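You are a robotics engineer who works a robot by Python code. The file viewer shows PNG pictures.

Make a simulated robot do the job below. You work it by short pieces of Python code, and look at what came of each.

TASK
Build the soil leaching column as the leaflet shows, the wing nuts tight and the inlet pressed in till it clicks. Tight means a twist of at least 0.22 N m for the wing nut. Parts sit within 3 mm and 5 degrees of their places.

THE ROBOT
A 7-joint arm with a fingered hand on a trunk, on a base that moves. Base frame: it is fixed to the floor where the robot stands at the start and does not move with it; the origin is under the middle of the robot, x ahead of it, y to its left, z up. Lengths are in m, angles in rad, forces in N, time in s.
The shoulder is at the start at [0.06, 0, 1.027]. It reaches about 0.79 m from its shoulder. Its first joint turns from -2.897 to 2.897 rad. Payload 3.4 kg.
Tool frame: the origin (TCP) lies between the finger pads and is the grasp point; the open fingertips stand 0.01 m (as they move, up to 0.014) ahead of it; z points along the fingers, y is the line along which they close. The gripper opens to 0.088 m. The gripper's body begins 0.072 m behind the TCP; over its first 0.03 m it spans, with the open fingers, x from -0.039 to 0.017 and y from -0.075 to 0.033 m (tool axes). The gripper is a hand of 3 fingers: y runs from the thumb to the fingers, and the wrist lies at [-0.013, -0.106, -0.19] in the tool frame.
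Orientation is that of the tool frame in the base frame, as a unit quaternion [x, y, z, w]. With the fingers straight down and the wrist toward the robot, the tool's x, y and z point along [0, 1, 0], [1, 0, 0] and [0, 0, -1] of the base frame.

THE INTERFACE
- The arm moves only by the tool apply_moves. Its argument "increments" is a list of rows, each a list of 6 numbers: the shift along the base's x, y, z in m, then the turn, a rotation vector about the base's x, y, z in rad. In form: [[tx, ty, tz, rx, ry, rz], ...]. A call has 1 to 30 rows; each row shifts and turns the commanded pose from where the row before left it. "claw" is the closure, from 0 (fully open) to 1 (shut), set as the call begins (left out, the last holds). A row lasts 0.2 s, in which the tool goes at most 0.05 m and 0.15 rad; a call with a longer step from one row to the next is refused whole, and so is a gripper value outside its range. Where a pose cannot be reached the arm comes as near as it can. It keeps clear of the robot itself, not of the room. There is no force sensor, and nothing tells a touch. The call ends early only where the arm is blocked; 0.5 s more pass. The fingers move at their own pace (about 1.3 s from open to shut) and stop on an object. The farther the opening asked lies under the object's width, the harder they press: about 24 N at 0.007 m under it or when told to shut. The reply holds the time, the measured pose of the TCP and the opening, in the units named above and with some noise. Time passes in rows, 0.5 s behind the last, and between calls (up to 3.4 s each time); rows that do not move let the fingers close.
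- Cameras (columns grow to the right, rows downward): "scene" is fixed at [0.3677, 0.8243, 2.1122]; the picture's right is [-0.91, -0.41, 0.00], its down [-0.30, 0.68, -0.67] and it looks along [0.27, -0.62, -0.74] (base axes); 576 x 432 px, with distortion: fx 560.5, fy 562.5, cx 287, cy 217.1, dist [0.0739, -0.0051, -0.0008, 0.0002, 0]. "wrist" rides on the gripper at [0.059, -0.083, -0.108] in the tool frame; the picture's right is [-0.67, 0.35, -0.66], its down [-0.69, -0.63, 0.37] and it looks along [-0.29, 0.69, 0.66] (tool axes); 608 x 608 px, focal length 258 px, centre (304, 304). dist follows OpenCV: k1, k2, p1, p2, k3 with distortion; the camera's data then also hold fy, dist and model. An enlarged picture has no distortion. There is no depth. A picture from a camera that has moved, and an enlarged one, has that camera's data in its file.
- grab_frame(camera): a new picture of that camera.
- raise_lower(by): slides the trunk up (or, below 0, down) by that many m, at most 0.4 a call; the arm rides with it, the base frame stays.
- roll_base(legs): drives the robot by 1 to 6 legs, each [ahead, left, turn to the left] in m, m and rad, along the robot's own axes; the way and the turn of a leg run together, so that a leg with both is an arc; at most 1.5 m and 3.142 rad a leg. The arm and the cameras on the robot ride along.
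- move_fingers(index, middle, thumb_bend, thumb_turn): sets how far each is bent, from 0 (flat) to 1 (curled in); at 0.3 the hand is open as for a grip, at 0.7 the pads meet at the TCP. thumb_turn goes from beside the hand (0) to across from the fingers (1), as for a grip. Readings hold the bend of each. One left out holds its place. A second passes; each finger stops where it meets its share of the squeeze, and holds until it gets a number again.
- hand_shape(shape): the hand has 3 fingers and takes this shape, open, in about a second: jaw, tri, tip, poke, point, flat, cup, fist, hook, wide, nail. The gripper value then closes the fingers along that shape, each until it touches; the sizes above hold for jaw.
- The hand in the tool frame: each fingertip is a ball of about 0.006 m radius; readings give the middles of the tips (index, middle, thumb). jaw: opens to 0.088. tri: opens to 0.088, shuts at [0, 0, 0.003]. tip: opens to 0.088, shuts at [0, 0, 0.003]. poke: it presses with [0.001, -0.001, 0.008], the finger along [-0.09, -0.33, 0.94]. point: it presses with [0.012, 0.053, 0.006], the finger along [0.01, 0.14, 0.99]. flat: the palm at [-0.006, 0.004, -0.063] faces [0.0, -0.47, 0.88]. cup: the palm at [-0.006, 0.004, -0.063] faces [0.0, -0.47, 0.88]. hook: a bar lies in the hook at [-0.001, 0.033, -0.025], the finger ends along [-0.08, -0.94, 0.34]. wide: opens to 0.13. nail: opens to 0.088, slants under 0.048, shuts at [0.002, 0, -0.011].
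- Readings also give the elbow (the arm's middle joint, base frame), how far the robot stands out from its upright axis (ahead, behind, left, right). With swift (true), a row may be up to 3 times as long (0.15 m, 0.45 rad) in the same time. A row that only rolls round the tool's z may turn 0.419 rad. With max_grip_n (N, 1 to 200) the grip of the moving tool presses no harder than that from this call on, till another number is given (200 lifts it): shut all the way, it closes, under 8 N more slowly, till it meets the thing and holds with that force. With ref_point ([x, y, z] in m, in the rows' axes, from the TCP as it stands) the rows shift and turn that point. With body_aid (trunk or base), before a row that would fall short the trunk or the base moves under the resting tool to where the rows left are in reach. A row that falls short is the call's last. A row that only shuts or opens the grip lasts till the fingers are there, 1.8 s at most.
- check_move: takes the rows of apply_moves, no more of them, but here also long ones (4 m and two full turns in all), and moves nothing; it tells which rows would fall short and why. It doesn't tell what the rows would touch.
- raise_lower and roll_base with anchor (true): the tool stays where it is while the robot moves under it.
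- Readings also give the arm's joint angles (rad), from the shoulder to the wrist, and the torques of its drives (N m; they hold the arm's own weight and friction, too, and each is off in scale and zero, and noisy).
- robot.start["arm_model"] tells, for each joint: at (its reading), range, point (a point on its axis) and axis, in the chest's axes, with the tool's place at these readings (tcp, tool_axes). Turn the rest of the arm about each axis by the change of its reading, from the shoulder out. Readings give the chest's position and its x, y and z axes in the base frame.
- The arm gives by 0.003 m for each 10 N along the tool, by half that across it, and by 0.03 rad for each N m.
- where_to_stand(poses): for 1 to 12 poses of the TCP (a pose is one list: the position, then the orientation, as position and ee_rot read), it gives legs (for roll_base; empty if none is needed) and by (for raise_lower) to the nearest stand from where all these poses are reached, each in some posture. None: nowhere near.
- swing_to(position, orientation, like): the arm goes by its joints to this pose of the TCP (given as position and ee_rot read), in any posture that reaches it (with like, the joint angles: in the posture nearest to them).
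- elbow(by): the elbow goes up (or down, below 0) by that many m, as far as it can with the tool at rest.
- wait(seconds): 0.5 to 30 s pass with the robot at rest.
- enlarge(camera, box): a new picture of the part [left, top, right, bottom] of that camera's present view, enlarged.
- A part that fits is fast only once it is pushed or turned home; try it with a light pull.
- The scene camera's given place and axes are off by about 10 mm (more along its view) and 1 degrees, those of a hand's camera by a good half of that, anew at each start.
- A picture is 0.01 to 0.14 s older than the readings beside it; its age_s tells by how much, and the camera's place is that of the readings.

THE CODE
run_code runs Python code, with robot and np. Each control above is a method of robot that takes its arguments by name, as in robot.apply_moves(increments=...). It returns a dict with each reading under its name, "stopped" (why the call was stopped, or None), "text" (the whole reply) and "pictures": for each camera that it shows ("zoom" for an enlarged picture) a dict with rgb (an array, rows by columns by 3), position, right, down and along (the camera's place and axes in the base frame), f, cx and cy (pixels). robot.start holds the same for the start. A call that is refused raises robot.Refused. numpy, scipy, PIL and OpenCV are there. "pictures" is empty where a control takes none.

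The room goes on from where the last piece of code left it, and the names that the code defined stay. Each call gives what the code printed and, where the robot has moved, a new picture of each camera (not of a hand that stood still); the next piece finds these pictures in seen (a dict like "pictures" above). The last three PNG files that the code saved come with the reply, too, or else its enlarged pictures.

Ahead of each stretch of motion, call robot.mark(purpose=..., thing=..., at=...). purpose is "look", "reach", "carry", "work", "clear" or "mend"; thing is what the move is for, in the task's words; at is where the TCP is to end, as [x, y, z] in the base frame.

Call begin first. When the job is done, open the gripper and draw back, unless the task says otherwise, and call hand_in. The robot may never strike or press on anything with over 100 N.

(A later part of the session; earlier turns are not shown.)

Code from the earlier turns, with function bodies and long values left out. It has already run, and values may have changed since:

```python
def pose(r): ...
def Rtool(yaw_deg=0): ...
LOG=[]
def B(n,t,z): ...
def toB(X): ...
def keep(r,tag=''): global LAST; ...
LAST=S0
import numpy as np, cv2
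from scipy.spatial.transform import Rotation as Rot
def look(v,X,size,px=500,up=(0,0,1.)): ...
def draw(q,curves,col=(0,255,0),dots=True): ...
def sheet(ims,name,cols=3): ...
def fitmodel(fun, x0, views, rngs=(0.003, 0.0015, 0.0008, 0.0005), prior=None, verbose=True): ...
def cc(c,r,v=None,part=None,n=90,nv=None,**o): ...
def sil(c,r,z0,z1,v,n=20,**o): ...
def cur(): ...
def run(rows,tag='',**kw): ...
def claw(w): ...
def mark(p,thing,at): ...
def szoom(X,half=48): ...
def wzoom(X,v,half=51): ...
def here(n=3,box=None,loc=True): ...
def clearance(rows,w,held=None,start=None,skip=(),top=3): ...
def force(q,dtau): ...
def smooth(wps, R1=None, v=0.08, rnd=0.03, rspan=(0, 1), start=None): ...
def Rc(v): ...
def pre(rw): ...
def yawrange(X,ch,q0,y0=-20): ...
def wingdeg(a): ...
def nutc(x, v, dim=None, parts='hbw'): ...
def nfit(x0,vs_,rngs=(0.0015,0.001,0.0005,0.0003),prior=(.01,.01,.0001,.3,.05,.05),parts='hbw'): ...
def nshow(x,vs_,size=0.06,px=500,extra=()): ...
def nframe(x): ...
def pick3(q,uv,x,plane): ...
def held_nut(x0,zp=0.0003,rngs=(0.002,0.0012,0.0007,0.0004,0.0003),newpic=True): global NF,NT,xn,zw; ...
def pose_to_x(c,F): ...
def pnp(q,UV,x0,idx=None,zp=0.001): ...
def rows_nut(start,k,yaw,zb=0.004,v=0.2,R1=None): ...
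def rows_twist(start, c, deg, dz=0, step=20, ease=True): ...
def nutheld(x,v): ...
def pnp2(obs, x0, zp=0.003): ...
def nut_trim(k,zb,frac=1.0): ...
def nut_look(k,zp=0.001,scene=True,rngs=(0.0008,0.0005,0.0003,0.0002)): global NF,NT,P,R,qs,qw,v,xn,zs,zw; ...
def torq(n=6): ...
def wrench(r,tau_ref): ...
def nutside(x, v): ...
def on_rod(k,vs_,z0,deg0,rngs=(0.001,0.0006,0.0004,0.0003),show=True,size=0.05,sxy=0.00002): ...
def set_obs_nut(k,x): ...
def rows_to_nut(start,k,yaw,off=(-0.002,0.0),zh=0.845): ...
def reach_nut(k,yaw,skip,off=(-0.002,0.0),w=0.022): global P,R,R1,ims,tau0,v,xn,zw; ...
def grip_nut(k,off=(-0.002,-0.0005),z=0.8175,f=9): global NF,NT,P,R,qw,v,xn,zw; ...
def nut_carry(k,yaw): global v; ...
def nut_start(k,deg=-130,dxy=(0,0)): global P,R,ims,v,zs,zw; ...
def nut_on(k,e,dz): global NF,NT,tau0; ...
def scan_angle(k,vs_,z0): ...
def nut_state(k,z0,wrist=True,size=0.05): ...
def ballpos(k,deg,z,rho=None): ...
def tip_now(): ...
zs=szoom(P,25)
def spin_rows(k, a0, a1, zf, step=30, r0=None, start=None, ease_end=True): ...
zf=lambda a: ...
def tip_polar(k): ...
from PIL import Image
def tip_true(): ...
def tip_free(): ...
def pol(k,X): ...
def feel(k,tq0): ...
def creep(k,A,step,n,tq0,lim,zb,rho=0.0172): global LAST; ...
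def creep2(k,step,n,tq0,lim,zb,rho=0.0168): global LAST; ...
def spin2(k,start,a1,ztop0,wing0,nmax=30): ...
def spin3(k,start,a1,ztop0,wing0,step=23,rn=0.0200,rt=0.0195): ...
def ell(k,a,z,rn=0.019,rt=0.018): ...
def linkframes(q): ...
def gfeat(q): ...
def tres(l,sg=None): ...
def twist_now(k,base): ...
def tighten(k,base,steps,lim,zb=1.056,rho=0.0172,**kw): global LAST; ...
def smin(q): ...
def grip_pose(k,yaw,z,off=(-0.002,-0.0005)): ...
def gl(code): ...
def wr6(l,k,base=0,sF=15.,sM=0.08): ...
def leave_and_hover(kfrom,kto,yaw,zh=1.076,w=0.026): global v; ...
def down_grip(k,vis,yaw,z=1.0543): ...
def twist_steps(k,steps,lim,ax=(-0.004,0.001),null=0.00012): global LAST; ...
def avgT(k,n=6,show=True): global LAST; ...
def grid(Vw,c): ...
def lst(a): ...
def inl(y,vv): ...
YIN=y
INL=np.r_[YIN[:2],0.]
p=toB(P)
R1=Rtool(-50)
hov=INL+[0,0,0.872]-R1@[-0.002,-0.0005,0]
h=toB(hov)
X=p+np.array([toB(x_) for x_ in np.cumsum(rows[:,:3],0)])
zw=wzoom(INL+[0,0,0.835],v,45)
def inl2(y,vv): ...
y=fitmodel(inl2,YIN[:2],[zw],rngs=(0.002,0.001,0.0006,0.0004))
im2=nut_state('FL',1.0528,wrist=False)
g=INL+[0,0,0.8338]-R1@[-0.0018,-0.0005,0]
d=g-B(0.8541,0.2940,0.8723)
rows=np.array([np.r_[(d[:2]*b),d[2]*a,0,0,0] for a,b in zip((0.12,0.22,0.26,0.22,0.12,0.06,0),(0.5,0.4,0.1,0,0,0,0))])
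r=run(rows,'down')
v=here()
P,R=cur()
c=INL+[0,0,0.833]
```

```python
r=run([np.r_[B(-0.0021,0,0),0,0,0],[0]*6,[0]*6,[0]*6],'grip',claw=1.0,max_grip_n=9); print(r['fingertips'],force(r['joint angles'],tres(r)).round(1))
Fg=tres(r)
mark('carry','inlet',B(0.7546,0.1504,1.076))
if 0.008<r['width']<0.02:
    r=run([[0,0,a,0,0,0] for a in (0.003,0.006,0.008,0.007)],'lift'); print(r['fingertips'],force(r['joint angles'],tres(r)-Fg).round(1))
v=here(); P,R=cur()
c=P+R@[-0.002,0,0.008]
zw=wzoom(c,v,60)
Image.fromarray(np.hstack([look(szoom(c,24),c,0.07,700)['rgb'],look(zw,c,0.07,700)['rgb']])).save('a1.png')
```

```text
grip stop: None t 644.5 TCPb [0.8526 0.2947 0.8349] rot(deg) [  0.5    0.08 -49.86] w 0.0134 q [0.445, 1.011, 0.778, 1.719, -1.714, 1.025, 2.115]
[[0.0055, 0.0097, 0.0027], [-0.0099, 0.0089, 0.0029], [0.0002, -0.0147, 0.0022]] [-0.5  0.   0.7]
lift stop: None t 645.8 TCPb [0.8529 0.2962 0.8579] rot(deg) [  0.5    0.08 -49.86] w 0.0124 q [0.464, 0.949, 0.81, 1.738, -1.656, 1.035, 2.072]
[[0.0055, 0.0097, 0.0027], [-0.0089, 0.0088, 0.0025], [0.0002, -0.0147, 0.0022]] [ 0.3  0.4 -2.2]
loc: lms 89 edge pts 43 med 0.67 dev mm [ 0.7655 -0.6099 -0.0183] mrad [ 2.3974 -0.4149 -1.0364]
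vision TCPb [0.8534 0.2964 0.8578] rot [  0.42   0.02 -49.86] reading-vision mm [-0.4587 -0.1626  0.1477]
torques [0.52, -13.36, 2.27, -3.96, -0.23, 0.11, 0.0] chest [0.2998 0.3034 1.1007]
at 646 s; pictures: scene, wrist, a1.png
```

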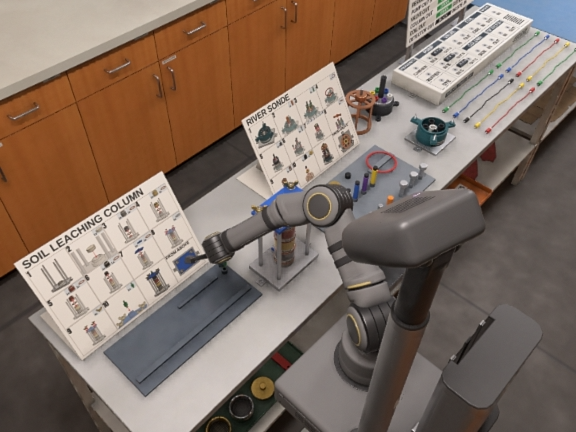

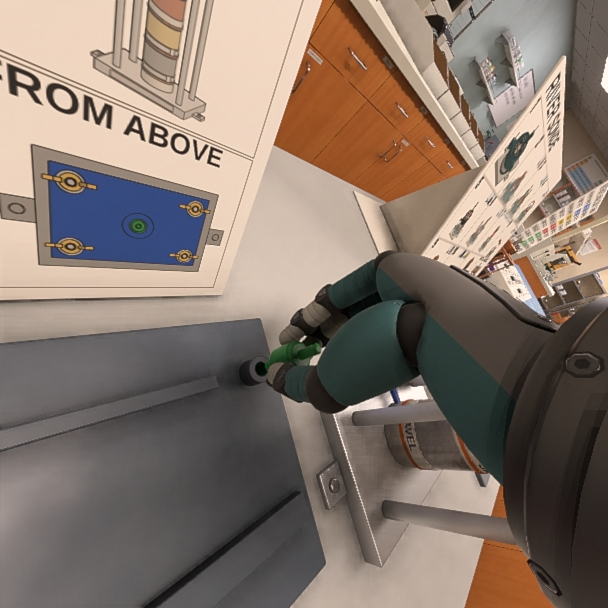

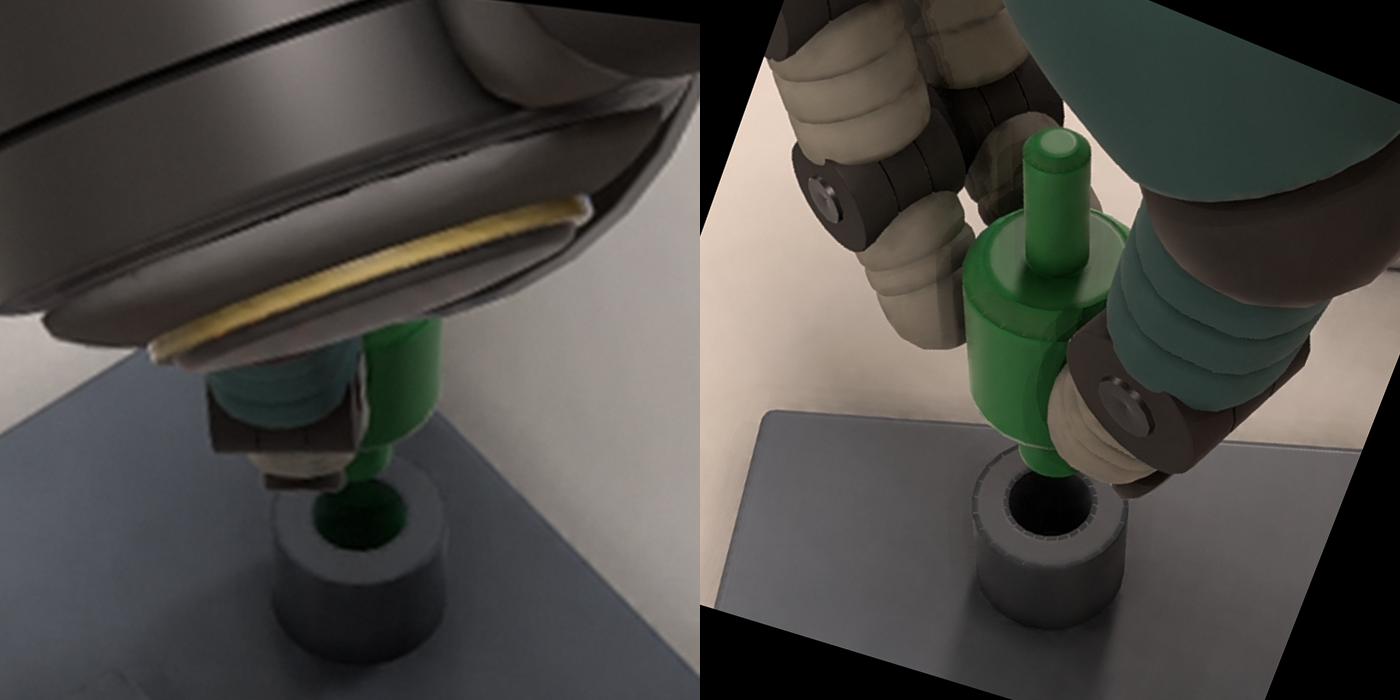

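```python
HB=YIN[4]-YIN[3]; HT=YIN[5]-YIN[3]
def inlm(x_,vv,L=0.013,rs=0.0038,stem=True):
    # x_: centre of the body's lower face (3), tilt (2)
    c=np.array(x_[:3]); nv=np.array([x_[3],x_[4],1.]); nv/=np.linalg.norm(nv)
    def sl(r_,h0,h1,n=12):
        o_=[]; dv=c-vv['o']; s_=np.cross(nv,dv); s_/=np.linalg.norm(s_)
        for sg in(1,-1): o_.append((c+sg*r_*s_+np.linspace(h0,h1,n)[:,None]*nv,np.tile(nv,(n,1)),{}))
        return o_
    out=[cc(c+0.0003*nv,0.0089,vv,1,nv=nv,n=50),cc(c+HB*nv,0.0089,vv,-1,nv=nv,n=50),cc(c+(HT-0.001)*nv,0.003,vv,-1,nv=nv,n=24)]+sl(0.0089,0.001,HB-0.001)+sl(0.003,HB+0.005,HT-0.002)
    if stem: out+=[cc(c-(L-0.0005)*nv,rs,vv,1,nv=nv,n=30)]+sl(rs,-L+0.001,-L+0.004,4)
    return out
x0=np.r_[P+R@[-0.002,-0.001,0.0137],0,0]
xi=fitmodel(lambda y_,vv:inlm(y_,vv,stem=False),x0,[zw],rngs=(0.002,0.0012,0.0007,0.0004,0.0003),prior=[.01,.01,0.0005,.05,.05])
print(toB(xi[:3]),np.degrees(toB(np.r_[xi[3:],0])[:2]),(R.T@(xi[:3]-P)*1000).round(1))
IT=R.T@(xi[:3]-P); IA=R.T@np.r_[xi[3:],1]
sheet([draw(look(zw,xi[:3]+[0,0,0.008],0.05,800),[c_[0][::2] for c_ in inlm(xi,zw)])],'a1')
BOSS=B(0.7546,0.1504,1.0622)
R2=Rtool(25); bs=BOSS+[0,0,0.013+0.007]-R2@IT; p=toB(P); b=toB(bs); print(b)
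rows=np.r_[smooth([B(p[0],p[1],0.92),B(0.835,0.295,1.118),B(b[0],b[1],1.118),bs],R2,v=0.17,rnd=[0.02,0.04,0.015],rspan=(0.35,0.92)),np.zeros((1,6))]
X=p+np.array([toB(x_) for x_ in np.cumsum(rows[:,:3],0)]); print(np.c_[X,np.degrees(np.cumsum(rows[:,5]))].round(3)); print(np.abs(rows[:,5]).max())
d=pre(rows)
```

```text
fit n 87 inl 0.8 med mm 0.061
[0.8513 0.2943 0.8441] [ 0.0692 -0.4999] [-3.   0.3 13.6]
[0.753  0.153  1.0958]
[[ 0.853  0.296  0.866  0.   ]
 [ 0.853  0.296  0.882  0.   ]
 [ 0.853  0.296  0.907  0.   ]
 [ 0.852  0.296  0.94   0.   ]
 [ 0.849  0.296  0.972  0.   ]
 [ 0.845  0.296  1.005  0.   ]
 [ 0.843  0.296  1.027  6.192]
 [ 0.841  0.295  1.048 12.758]
 [ 0.839  0.295  1.07  19.323]
 [ 0.837  0.294  1.091 25.889]
 [ 0.83   0.286  1.109 32.456]
 [ 0.82   0.269  1.117 39.022]
 [ 0.809  0.251  1.118 45.588]
 [ 0.799  0.232  1.118 52.154]
 [ 0.788  0.214  1.118 58.719]
 [ 0.777  0.195  1.118 65.285]
 [ 0.767  0.177  1.118 71.85 ]
 [ 0.757  0.16   1.117 74.863]
 [ 0.753  0.153  1.104 74.863]
 [ 0.753  0.153  1.096 74.863]
 [ 0.753  0.153  1.096 74.863]]
0.11461369559510343
sim [ 1.7   1.13  1.87  1.81 -0.91  1.1  -0.27] 0.0 elbow [0.358 0.067 1.22 ] rows 21
  room: [('mat', 24, 'thumb', 0), ('col', 41, 'palm', 4), ('top', 54, 'thumb', 0), ('apron', 54, 'thumb', 0), ('leaf', 61, 'index', 0)]
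every row is in reach
at 646 s; pictures: scene, wrist, a1.png
```

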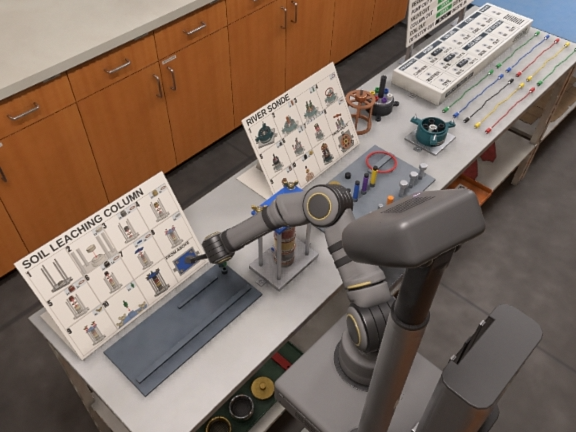

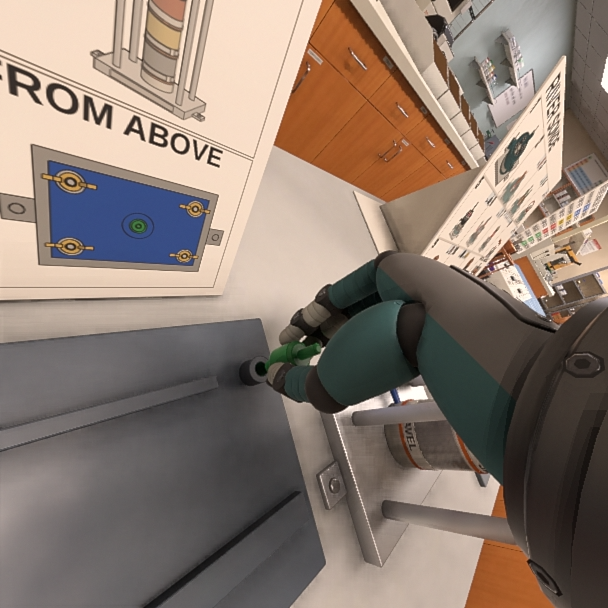

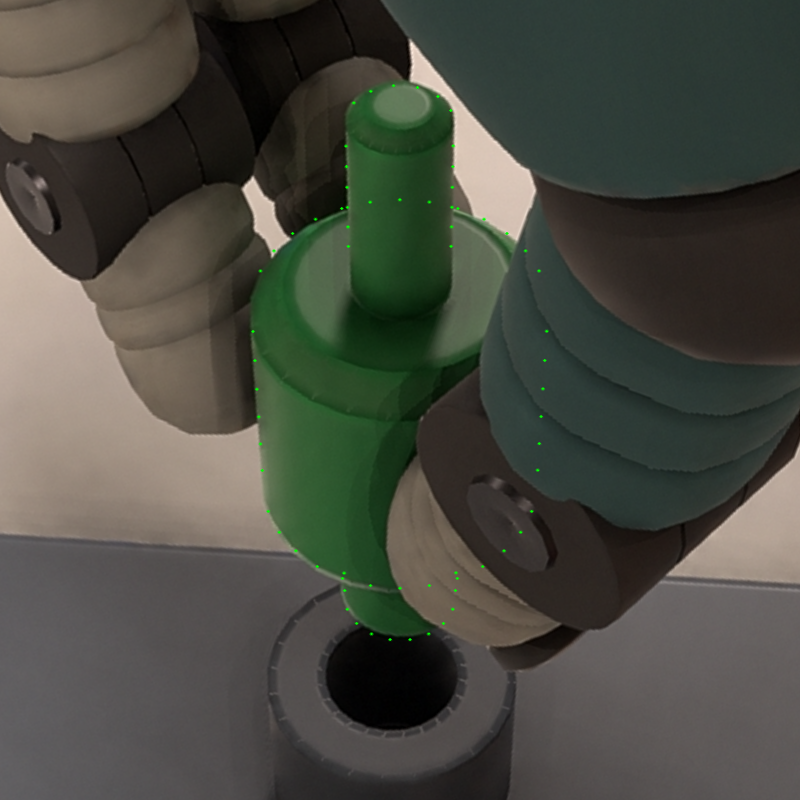

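```python
r=run(rows,'over boss'); print(r['fingertips'],force(r['joint angles'],tres(r)).round(1))
def boss_m(y_,vv):
    c=np.array(y_[:3]); return [cc(c,0.016,vv,1,n=70),cc(c,0.005,vv,None,n=50)]
def inlet_look(stem=True,fitboss=True,L=0.0125):
    global v,xi,P,R,IT,IA,zw,zs,yb
    v=here(); P,R=cur(); c=P+R@IT; a=R@IA
    zw=wzoom(c,v,60); zs=szoom(c,22)
    xi=fitmodel(lambda y_,vv:inlm(y_,vv,L=L,stem=stem),np.r_[c,a[:2]/a[2]],[zw,zs],rngs=(0.002,0.0012,0.0007,0.0004,0.0003),prior=[.01,.01,0.003,.05,.05])
    nv=np.r_[xi[3:],1]; tip=xi[:3]-L*nv
    yb=BOSS
    if fitboss: yb=fitmodel(boss_m,BOSS,[zw,zs],rngs=(0.001,0.0006,0.0004,0.0003),prior=[.003,.003,0.0003])
    print('body face',toB(xi[:3]).round(4),'tilt',np.degrees(toB(np.r_[xi[3:],0])[:2]).round(1),'tip-boss mm',(toB(tip-yb)*1000).round(2),'boss',toB(yb).round(4),'gap mm %.2f'%((xi[2]-yb[2])*1000),'in tool',(R.T@(xi[:3]-P)*1000).round(1))
    IT=R.T@(xi[:3]-P); IA=R.T@nv
    sheet([draw(look(a_,xi[:3],0.06,800),[c_[0][::2] for c_ in inlm(xi,a_,L=L,stem=stem)+boss_m(yb,a_)]) for a_ in (zs,zw)],'a1')
    return tip-yb
e_=inlet_look()
```

```text
over boss stop: None t 650.5 TCPb [0.7504 0.1502 1.0958] rot(deg) [-0.07 -0.09 24.8 ] w 0.0116 q [1.691, 1.171, 1.89, 1.805, -0.946, 1.133, -0.253]
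[[0.0053, 0.0082, 0.0024], [-0.0102, 0.0093, 0.0029], [0.0002, -0.0147, 0.0022]] [ 0.3  0.1 -0.4]
loc: lms 331 edge pts 82 med 0.3 dev mm [-0.4186 -0.0586  0.0036] mrad [0.8398 2.6761 0.5123]
vision TCPb [0.7501 0.1509 1.0964] rot [-0.19 -0.13 24.91] reading-vision mm [ 0.3155 -0.7463 -0.6453]
torques [-0.31, -8.61, 3.77, -2.99, 0.17, -0.39, 0.01] chest [0.2987 0.3046 1.1001]
  fit n 223 inl 0.65 med mm 0.094
  fit n 165 inl 0.58 med mm 0.11
body face [0.7509 0.1481 1.0836] tilt [-1. -2.] tip-boss mm [-3.75 -1.11  8.97] boss [0.7549 0.1497 1.0622] gap mm 21.47 in tool [-2.8 -0.5 12.8]
at 650 s; pictures: scene, wrist, a1.png
```

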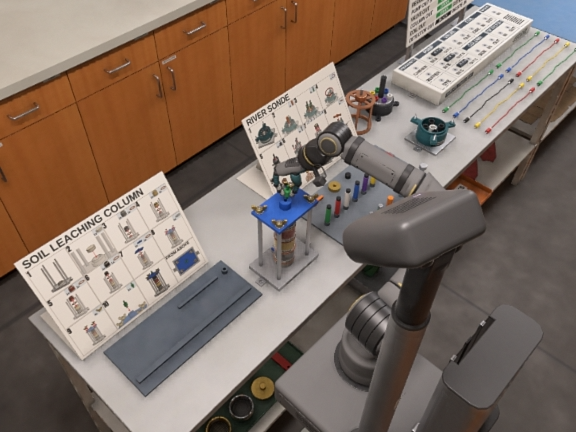

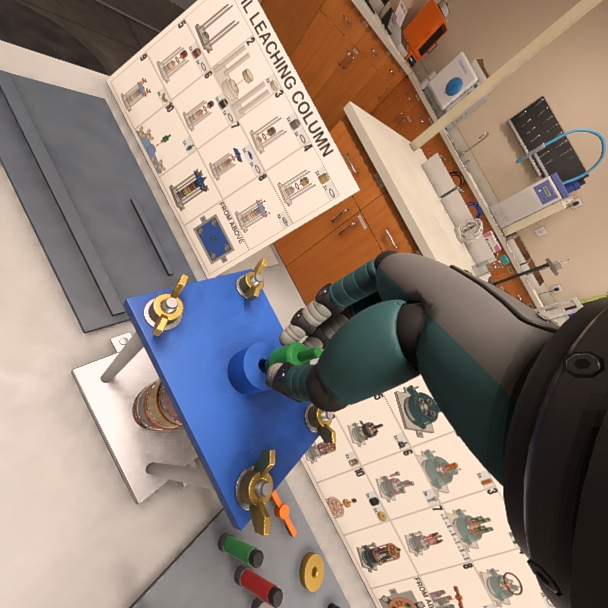

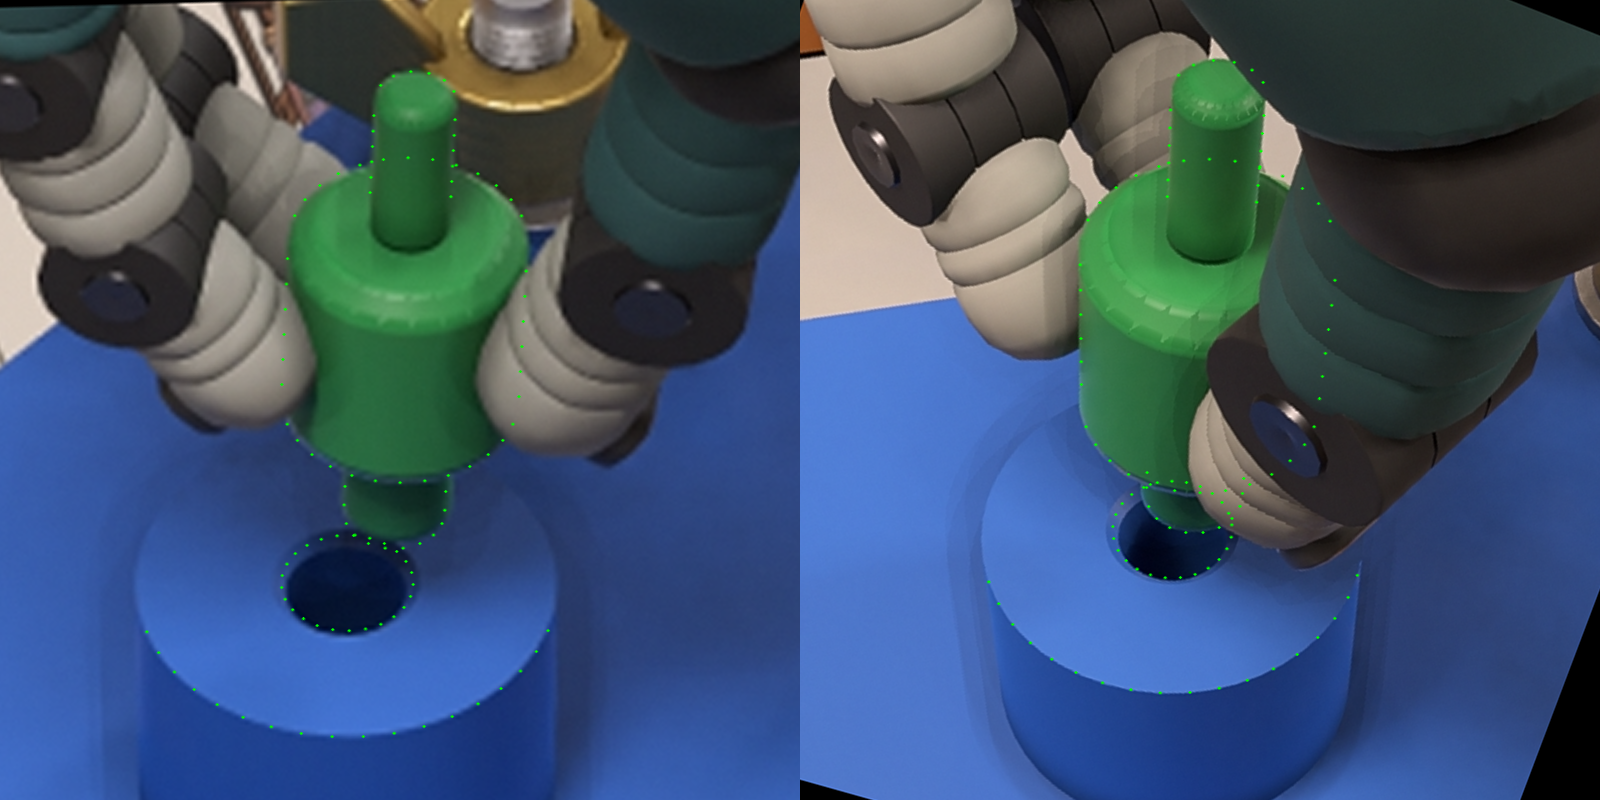

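```python
def inlet_to(h,L=0.012,n=3,level=1.0):
    P,R=cur(); nv=np.r_[xi[3:],1]; nv/=np.linalg.norm(nv); tip=xi[:3]-L*nv
    rv=np.cross(nv,[0,0,1.])*level; Rr=Rot.from_rotvec(rv).as_matrix()
    P1=yb+[0,0,h]+Rr@(P-tip); d=P1-P
    return d,rv
d,rv=inlet_to(0.0028); print(toB(d),np.degrees(rv))
rows=np.array([np.r_[d[:2]*b,d[2]*a,rv*b] for a,b in zip((0.25,0.35,0.3,0.1,0),(0.4,0.4,0.2,0,0))])
r=run(rows,'trim'); print(force(r['joint angles'],tres(r)).round(1)); FB=tres(r)
BOSS=0.5*(BOSS+yb)
e_=inlet_look(L=0.012,fitboss=False)
```

```text
[ 0.0042  0.002  -0.0068] [-1.5616  1.5902  0.    ]
trim stop: None t 651.7 TCPb [0.7538 0.1523 1.0898] rot(deg) [-1.59  1.15 25.04] w 0.0117 q [1.667, 1.148, 1.866, 1.801, -0.963, 1.127, -0.244]
[-0.2 -0.2  0.4]
loc: lms 315 edge pts 81 med 0.3 dev mm [-0.2384 -0.2499  1.2175] mrad [ 2.0349  0.9478 -0.6244]
vision TCPb [0.7547 0.1527 1.0899] rot [-1.63  1.26 24.99] reading-vision mm [-0.8233 -0.484  -0.0558]
torques [0.9, -8.59, 3.65, -2.47, 0.08, -0.52, 0.09] chest [0.2987 0.3046 1.1001]
  fit n 226 inl 0.63 med mm 0.086
body face [0.755  0.1497 1.0771] tilt [ 0.3 -0.3] tip-boss mm [ 0.21 -0.26  2.94] boss [0.7547 0.15   1.0622] gap mm 14.94 in tool [-2.6 -0.6 12.8]
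at 652 s; pictures: scene, wrist, a1.png
```

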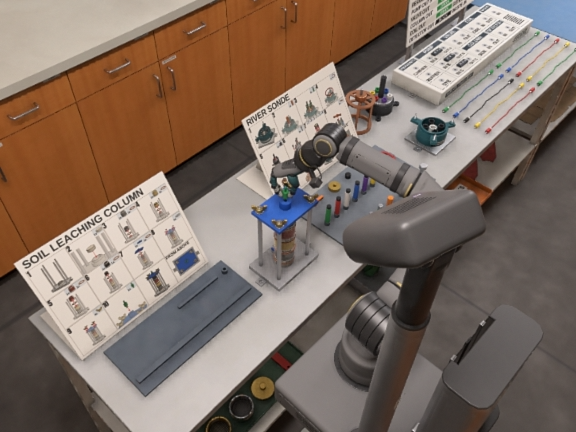

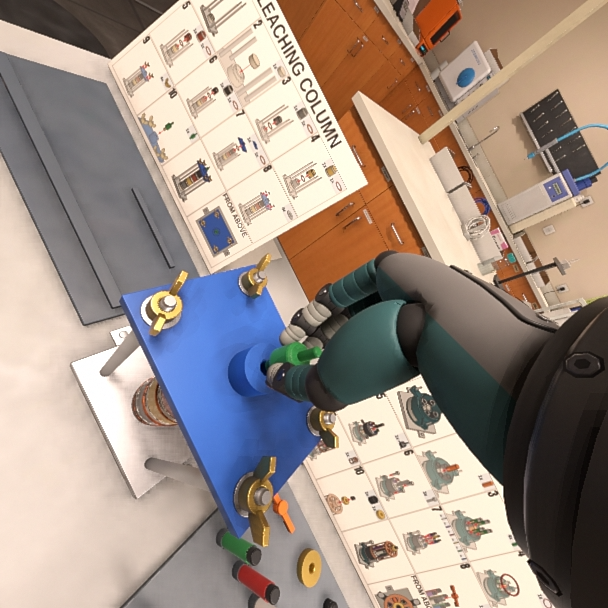

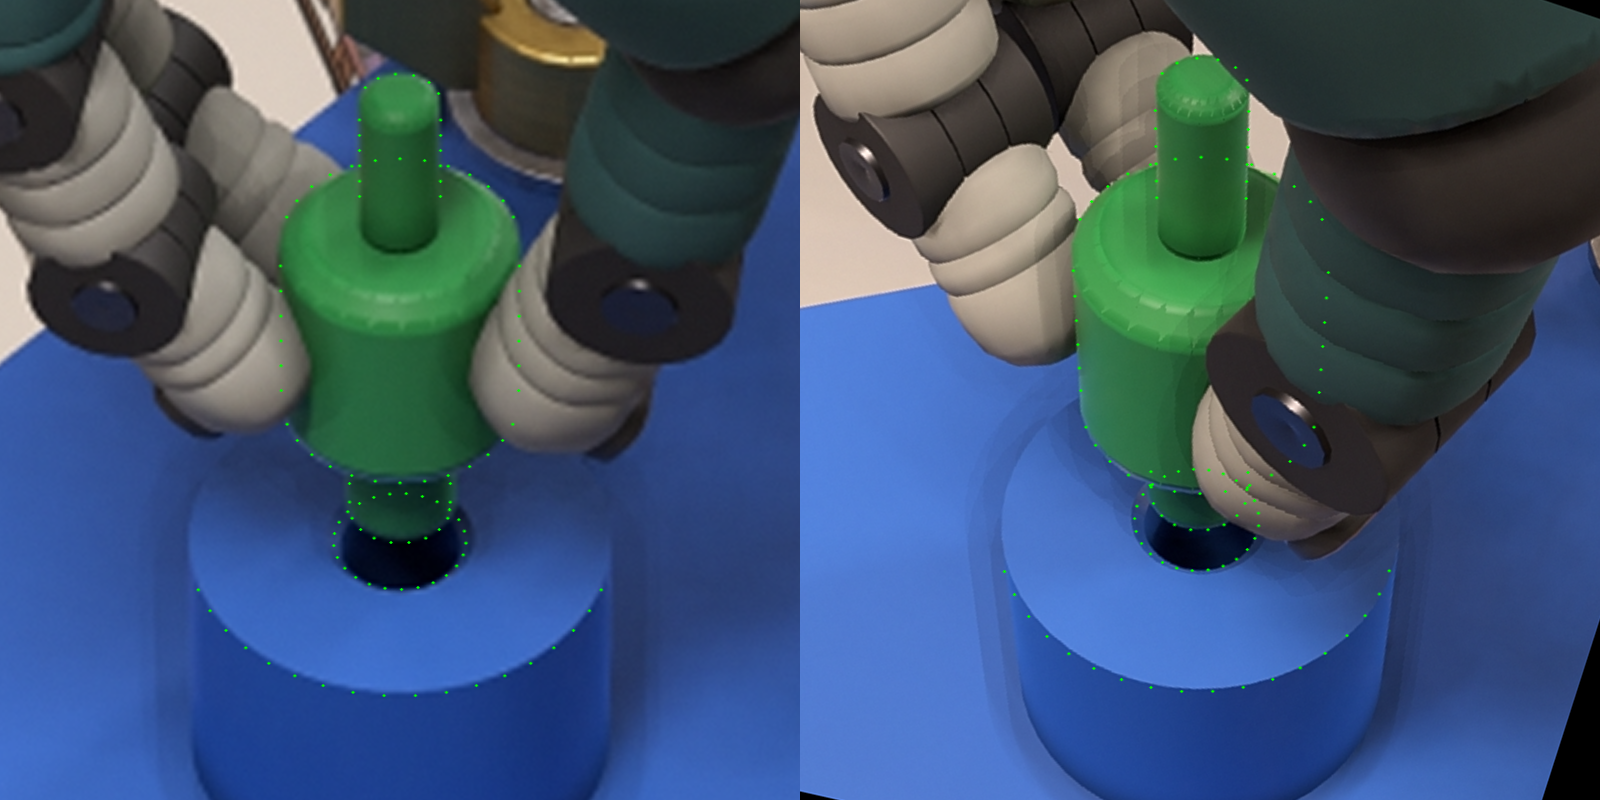

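```python
def push(steps,lim,**kw):
    global LAST
    for st_ in steps:
        rw=[[0,0,-s_,0,0,0] for s_ in np.atleast_1d(st_)]
        r=robot.apply_moves(increments=rw,**kw); kw={}; LAST=r; LOG.append(('push',{k_:v_ for k_,v_ in r.items() if k_ not in('pictures','text')}))
        F=force(r['joint angles'],tres(r)-FB)
        print(toB(pose(r)[0]).round(4),'F',F.round(1),'w',r['width'],r['fingertips'],r['stopped'],r['time_s'])
        if abs(F[2])>lim or r['stopped']: break
    return F
mark('work','inlet',cur()[0]-[0,0,0.015])
F=push([[0.002,0.003,0.003],[0.002,0.002],0.002,0.002],5)
e_=inlet_look(L=0.012,stem=False,fitboss=False)
```

```text
[0.7545 0.1521 1.0816] F [-0.2  0.1  0.3] w 0.0122 [[0.0049, 0.0091, 0.0035], [-0.0102, 0.0093, 0.0029], [0.0002, -0.0147, 0.0022]] None 652.6
[0.7551 0.1533 1.0783] F [ 0.3 -0.1 -0.5] w 0.0122 [[0.0049, 0.0091, 0.0035], [-0.0102, 0.0093, 0.0029], [0.0002, -0.0147, 0.0022]] None 653.6
[0.7548 0.1539 1.0757] F [-0.2 -0.1  0.7] w 0.0122 [[0.0049, 0.0091, 0.0035], [-0.0102, 0.0093, 0.0029], [0.0002, -0.0147, 0.0022]] None 654.2
[0.7548 0.1542 1.0753] F [-0.  -0.9  1.6] w 0.0115 [[0.0067, 0.0082, 0.0028], [-0.0093, 0.0095, 0.0029], [0.0002, -0.0147, 0.0022]] None 654.6
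loc: lms 308 edge pts 82 med 0.28 dev mm [-0.2913 -0.7542  0.1127] mrad [0.0022 0.9433 0.4622]
vision TCPb [0.7545 0.1531 1.0752] rot [-1.62  1.21 24.98] reading-vision mm [0.2928 1.1439 0.0884]
torques [-0.48, -9.46, 3.05, -1.76, 0.08, -0.37, 0.09] chest [0.2986 0.3045 1.1001]
  fit n 191 inl 0.72 med mm 0.082
body face [0.7544 0.1503 1.0626] tilt [2.3 0.9] tip-boss mm [ -0.78   0.06 -11.62] boss [0.7547 0.15   1.0622] gap mm 0.38 in tool [-2.2 -0.9 12.7]
at 655 s; pictures: scene, wrist, a1.png
```

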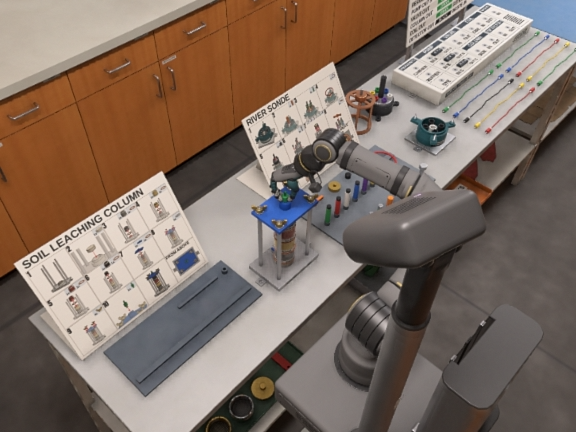

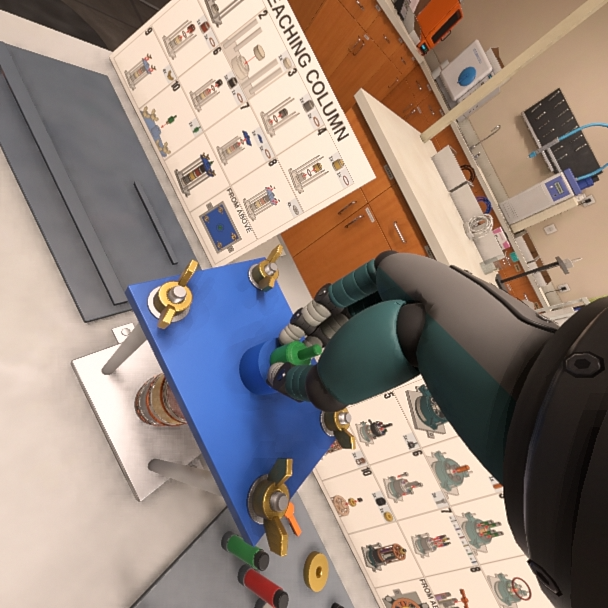

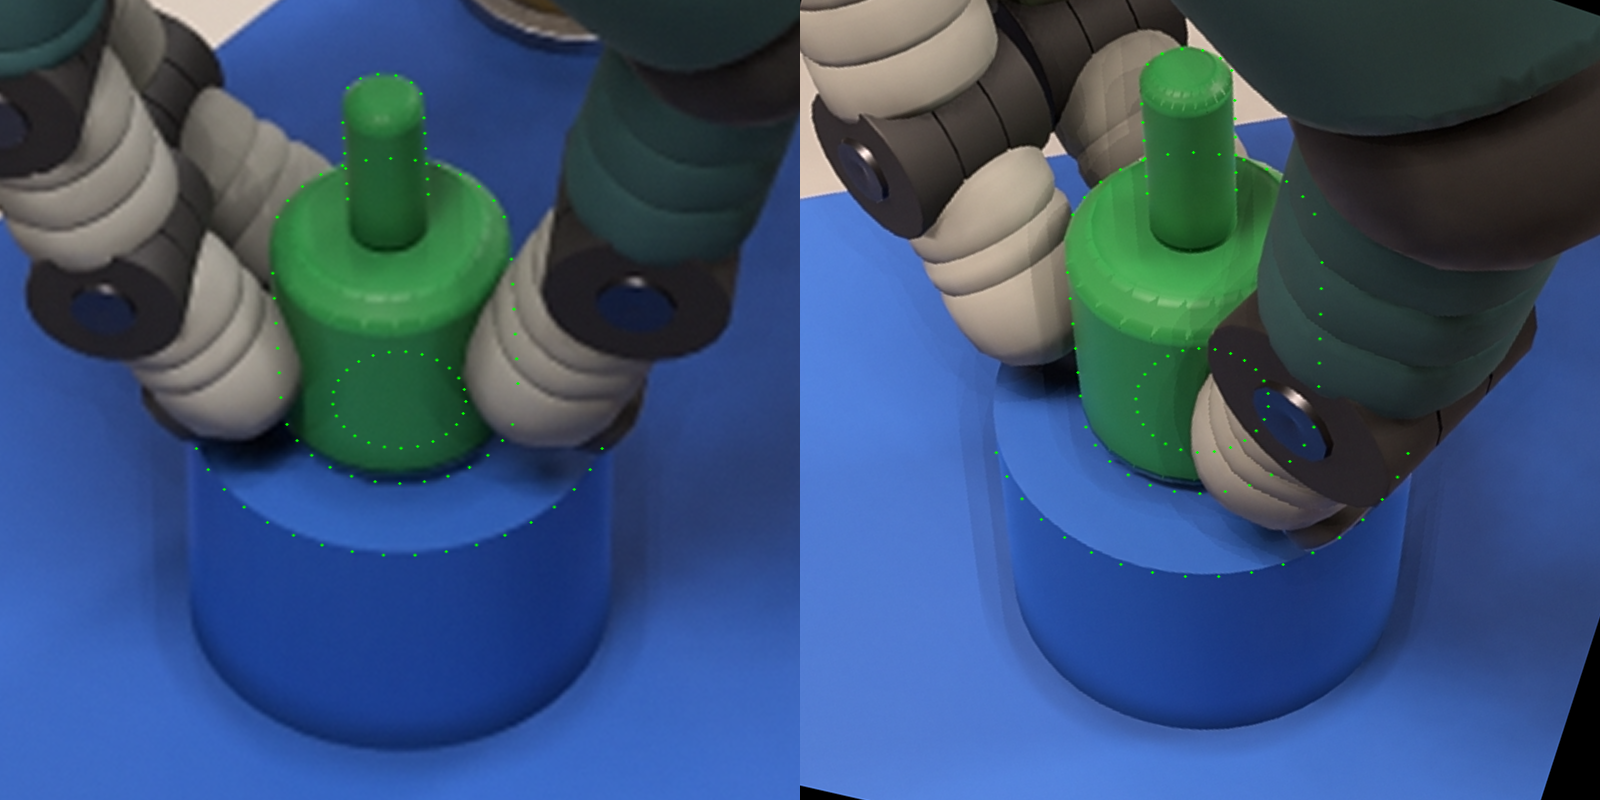

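```python
r=run([np.r_[B(-0.0004,-0.0006,-0.001),0,0,0]],'firm',claw=1.0,max_grip_n=15); print(force(r['joint angles'],tres(r)-FB).round(1),r['fingertips'])
F=push([0.0015,0.0015,0.0015],16)
e_=inlet_look(L=0.012,stem=False,fitboss=False)
```

```text
firm stop: None t 655.3 TCPb [0.7533 0.1533 1.0738] rot(deg) [-1.59  1.15 25.04] w 0.012 q [1.679, 1.162, 1.836, 1.84, -0.983, 1.087, -0.243]
[ 0.8 -1.1  1.5] [[0.0056, 0.0079, 0.0032], [-0.0093, 0.0095, 0.0029], [0.0001, -0.0138, 0.0023]]
[0.7531 0.1533 1.0737] F [ 2.2 -1.5  3.8] w 0.0113 [[0.0056, 0.0079, 0.0032], [-0.0104, 0.0089, 0.003], [0.0001, -0.0138, 0.0023]] None 655.8
[0.7532 0.1532 1.0734] F [ 1.3 -0.6  5.5] w 0.0113 [[0.0056, 0.0079, 0.0032], [-0.0104, 0.0089, 0.003], [0.0001, -0.0138, 0.0023]] None 656.4
[0.7537 0.154  1.0708] F [-1.5  6.7  3.9] w 0.0087 [[0.0042, 0.002, 0.0009], [-0.0097, 0.0081, 0.0034], [0.0044, -0.0057, 0.0002]] None 657.1
loc: lms 293 edge pts 67 med 4.59 dev mm [ 2.8522 -5.8699  1.2665] mrad [  0.0834 -11.6259  -2.1427]
vision TCPb [0.7569 0.1542 1.072 ] rot [-1.35  1.64 25.48] reading-vision mm [-3.1999 -0.2172 -1.2064]
torques [2.95, -8.55, 1.19, -4.2, -1.3, -0.18, -0.21] chest [0.2982 0.3056 1.0986]
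  fit n 99 inl 0.4 med mm 0.227
body face [0.7562 0.1525 1.0603] tilt [ 2.3 -1.5] tip-boss mm [  1.05   2.77 -13.84] boss [0.7547 0.15   1.0622] gap mm -1.84 in tool [-1.1 -0.9 11.7]
at 658 s; pictures: scene, wrist, a1.png
```

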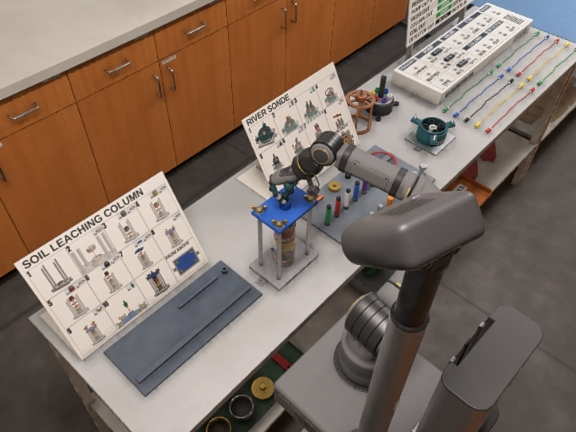

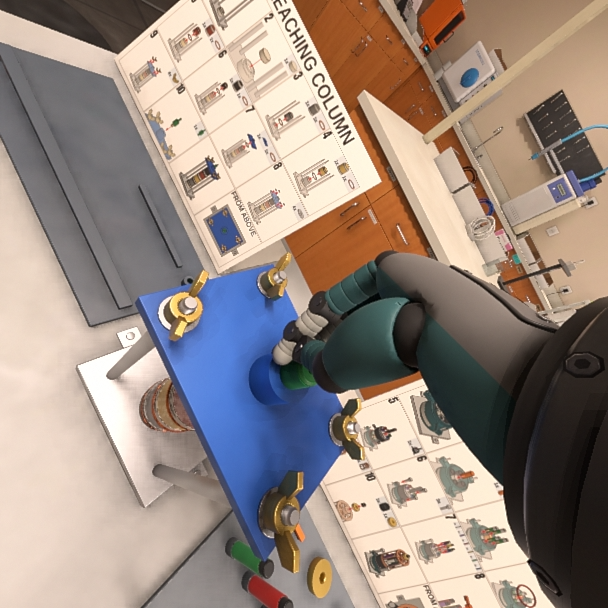

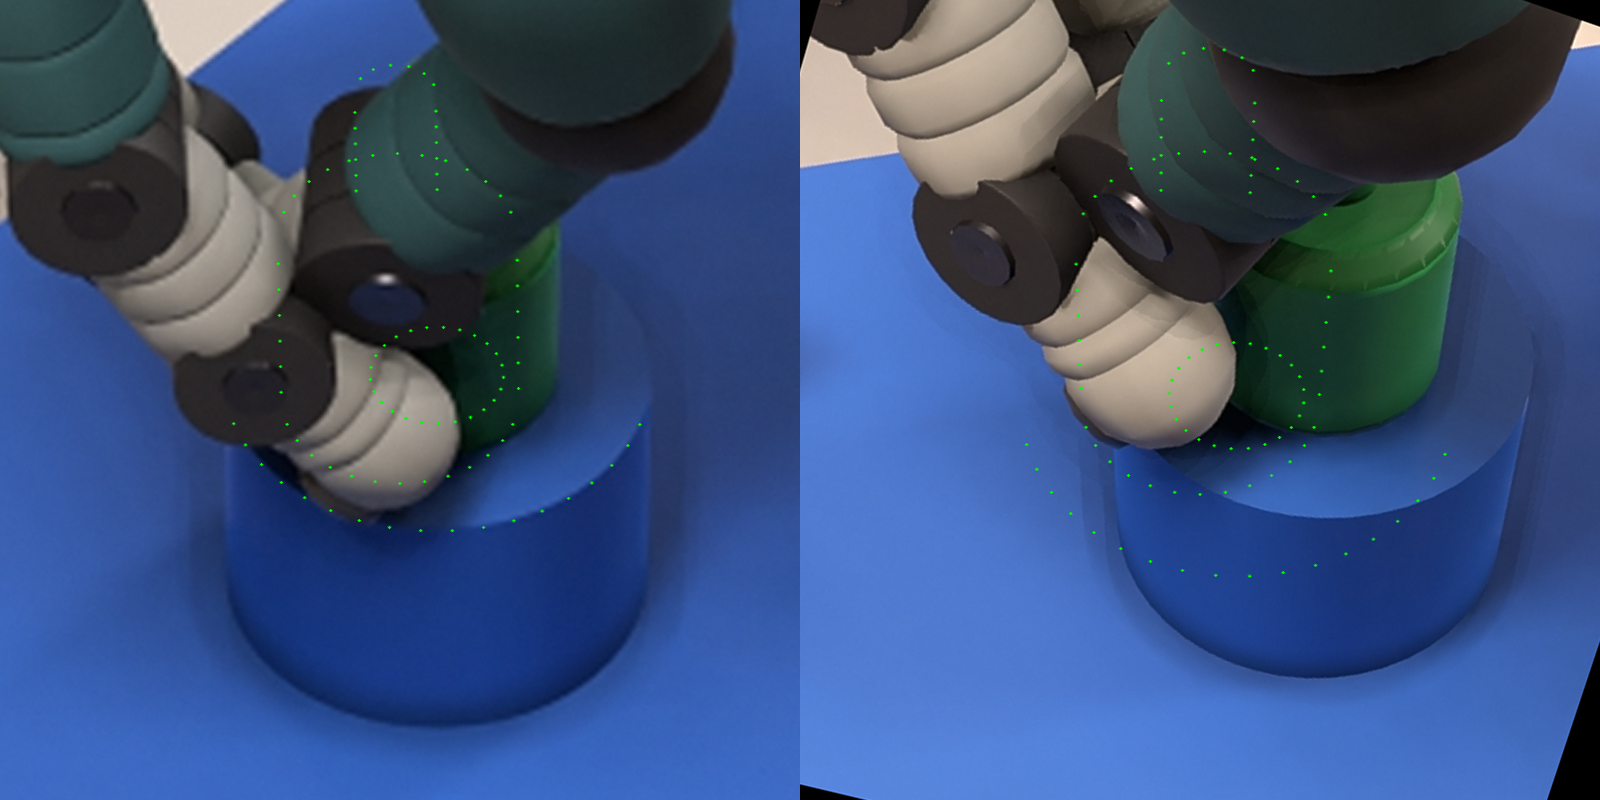

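```python
r=keep(robot.wait(seconds=0.5),'wait'); print(r['fingertips'],r['bend'],force(r['joint angles'],tres(r)-FB).round(1))
v=here(); P,R=cur()
print('axis in tool',(R.T@(BOSS+[0,0,0.008]-P)*1000).round(1))
c=BOSS+[0,0,0.010]
Image.fromarray(np.hstack([look(szoom(c,24),c,0.07,800)['rgb'],look(wzoom(c,v,70),c,0.07,800)['rgb']])).save('a1.png')
```

```text
wait stop: None t 658.7 TCPb [0.7545 0.1636 1.0714] rot(deg) [-1.61  1.32 25.37] w 0.0001 q [1.67, 1.183, 1.838, 1.859, -1.009, 1.087, -0.223]
[[0.0025, -0.0083, -0.0008], [-0.0122, 0.0044, 0.0017], [-0.0035, 0.0076, -0.0054]] [0.75, 0.71, 0.76, 1.0] [ 4.3 25.9 -3.2]
loc: lms 299 edge pts 97 med 0.79 dev mm [-1.7758  0.4756  0.52  ] mrad [0.8568 1.0562 0.1841]
vision TCPb [0.7532 0.1625 1.071 ] rot [-1.68  1.27 25.47] reading-vision mm [1.3307 1.1815 0.4388]
torques [13.26, -9.61, 0.18, -11.12, -3.81, 0.88, -0.57] chest [0.2993 0.3076 1.1011]
axis in tool [-11.8  -3.9   1.2]
at 664 s; pictures: scene, wrist, a1.png
```

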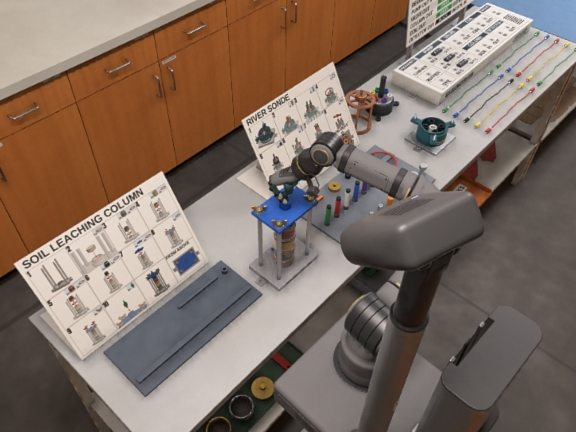

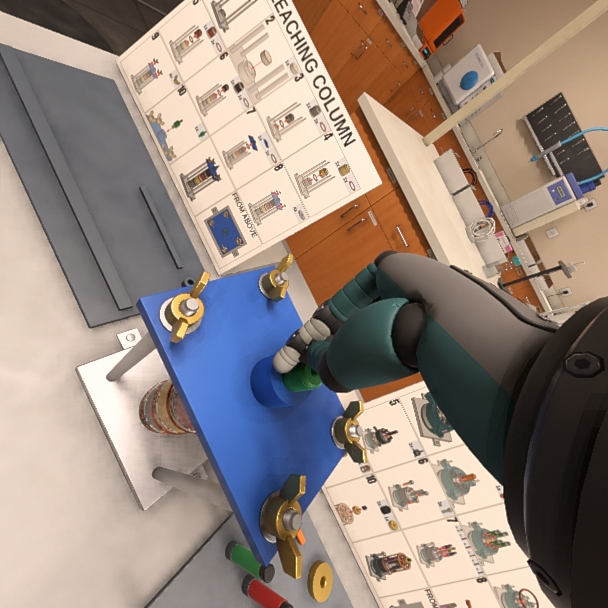

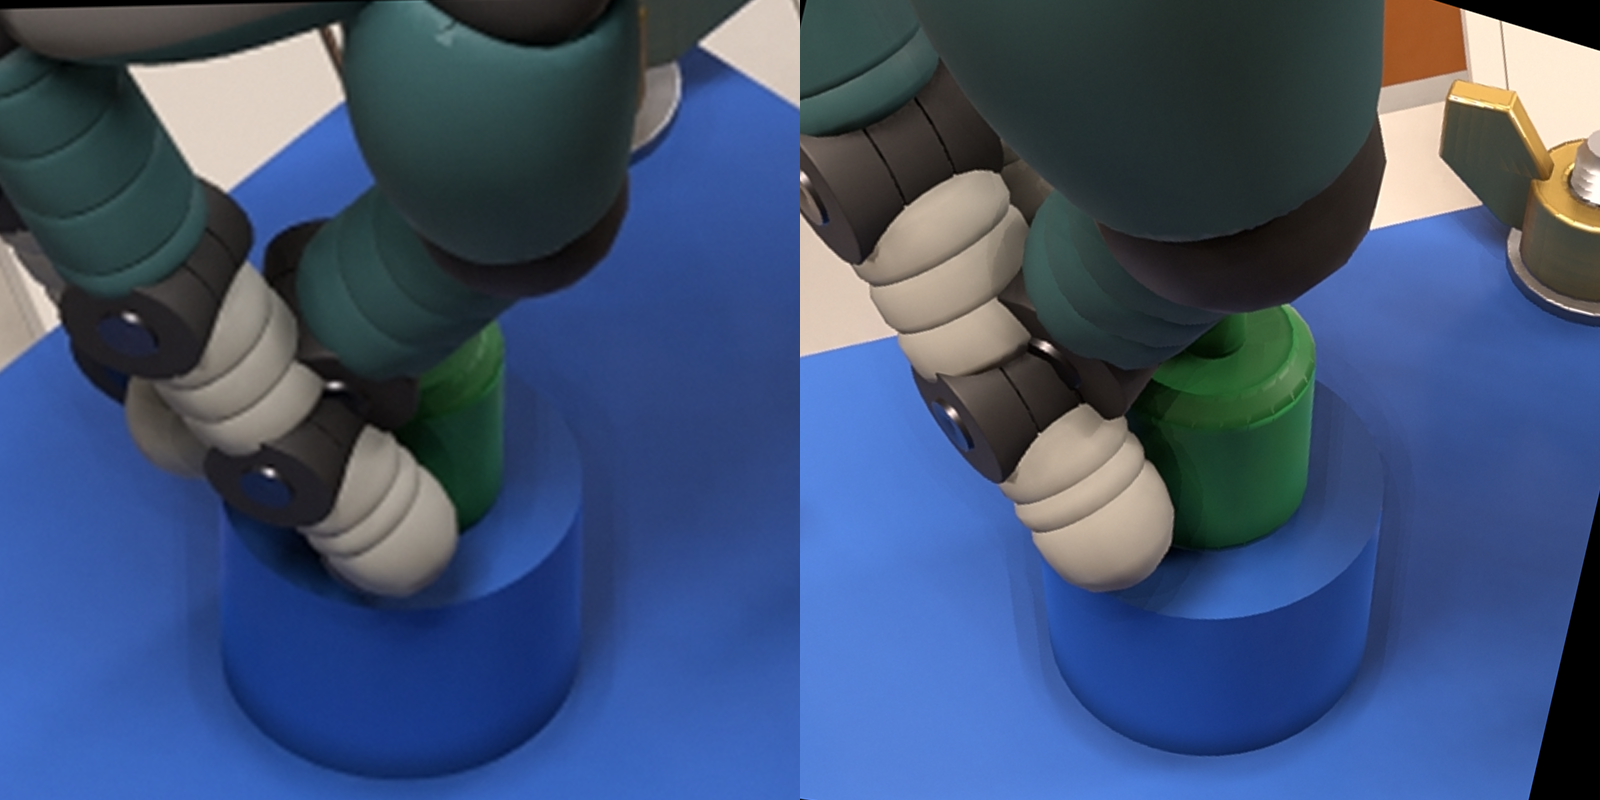

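```python
mark('mend','inlet',BOSS+[0,0,0.03])
r=run([np.r_[B(0.0005,0.004,0),0,0,0],np.r_[B(0.0005,0.003,0),0,0,0],[0]*6,[0]*6],'open',claw=claw(0.030)); print(r['fingertips'],force(r['joint angles'],tres(r)-FB).round(1))
def inlet_look2(z0=None):
    global v,xi,zw,zs
    v=here(); c=BOSS+[0,0,0.012]
    zw=wzoom(c,v,70); zs=szoom(c,22)
    xi=fitmodel(lambda y_,vv:inlm(y_,vv,stem=False),np.r_[BOSS+[0,0,0.0003],0,0],[zw,zs],rngs=(0.0015,0.001,0.0006,0.0004,0.0003),prior=[.002,.002,0.003,.08,.08])
    print('body face-boss mm',(toB(xi[:3]-BOSS)*1000).round(2),'tilt',np.degrees(toB(np.r_[xi[3:],0])[:2]).round(1))
    sheet([draw(look(a_,c,0.06,800),[c_[0][::2] for c_ in inlm(xi,a_,stem=False)+boss_m(BOSS,a_)[:1]]) for a_ in (zs,zw)],'a1')
inlet_look2()
```

```text
open stop: None t 665.0 TCPb [0.7546 0.1587 1.0679] rot(deg) [-1.69  1.8  24.63] w 0.0306 q [1.669, 1.173, 1.831, 1.864, -1.018, 1.082, -0.204]
[[0.0042, 0.0206, 0.0035], [-0.0093, 0.0211, 0.0036], [-0.0004, -0.0216, 0.0021]] [-0.2  0.3  1.7]
loc: lms 298 edge pts 96 med 0.28 dev mm [-0.0822 -0.2281  0.0939] mrad [ 0.7885 -0.6812 -1.9706]
vision TCPb [0.7543 0.1592 1.0686] rot [-1.87  1.65 24.67] reading-vision mm [ 0.2468 -0.5016 -0.7077]
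torques [0.06, -9.14, 2.84, -2.26, -0.03, -0.34, 0.04] chest [0.2984 0.3047 1.1016]
  fit n 151 inl 0.78 med mm 0.05
body face-boss mm [ 0.32 -0.33 -0.22] tilt [-0.6  0.2]
at 670 s; pictures: scene, wrist, a1.png
```

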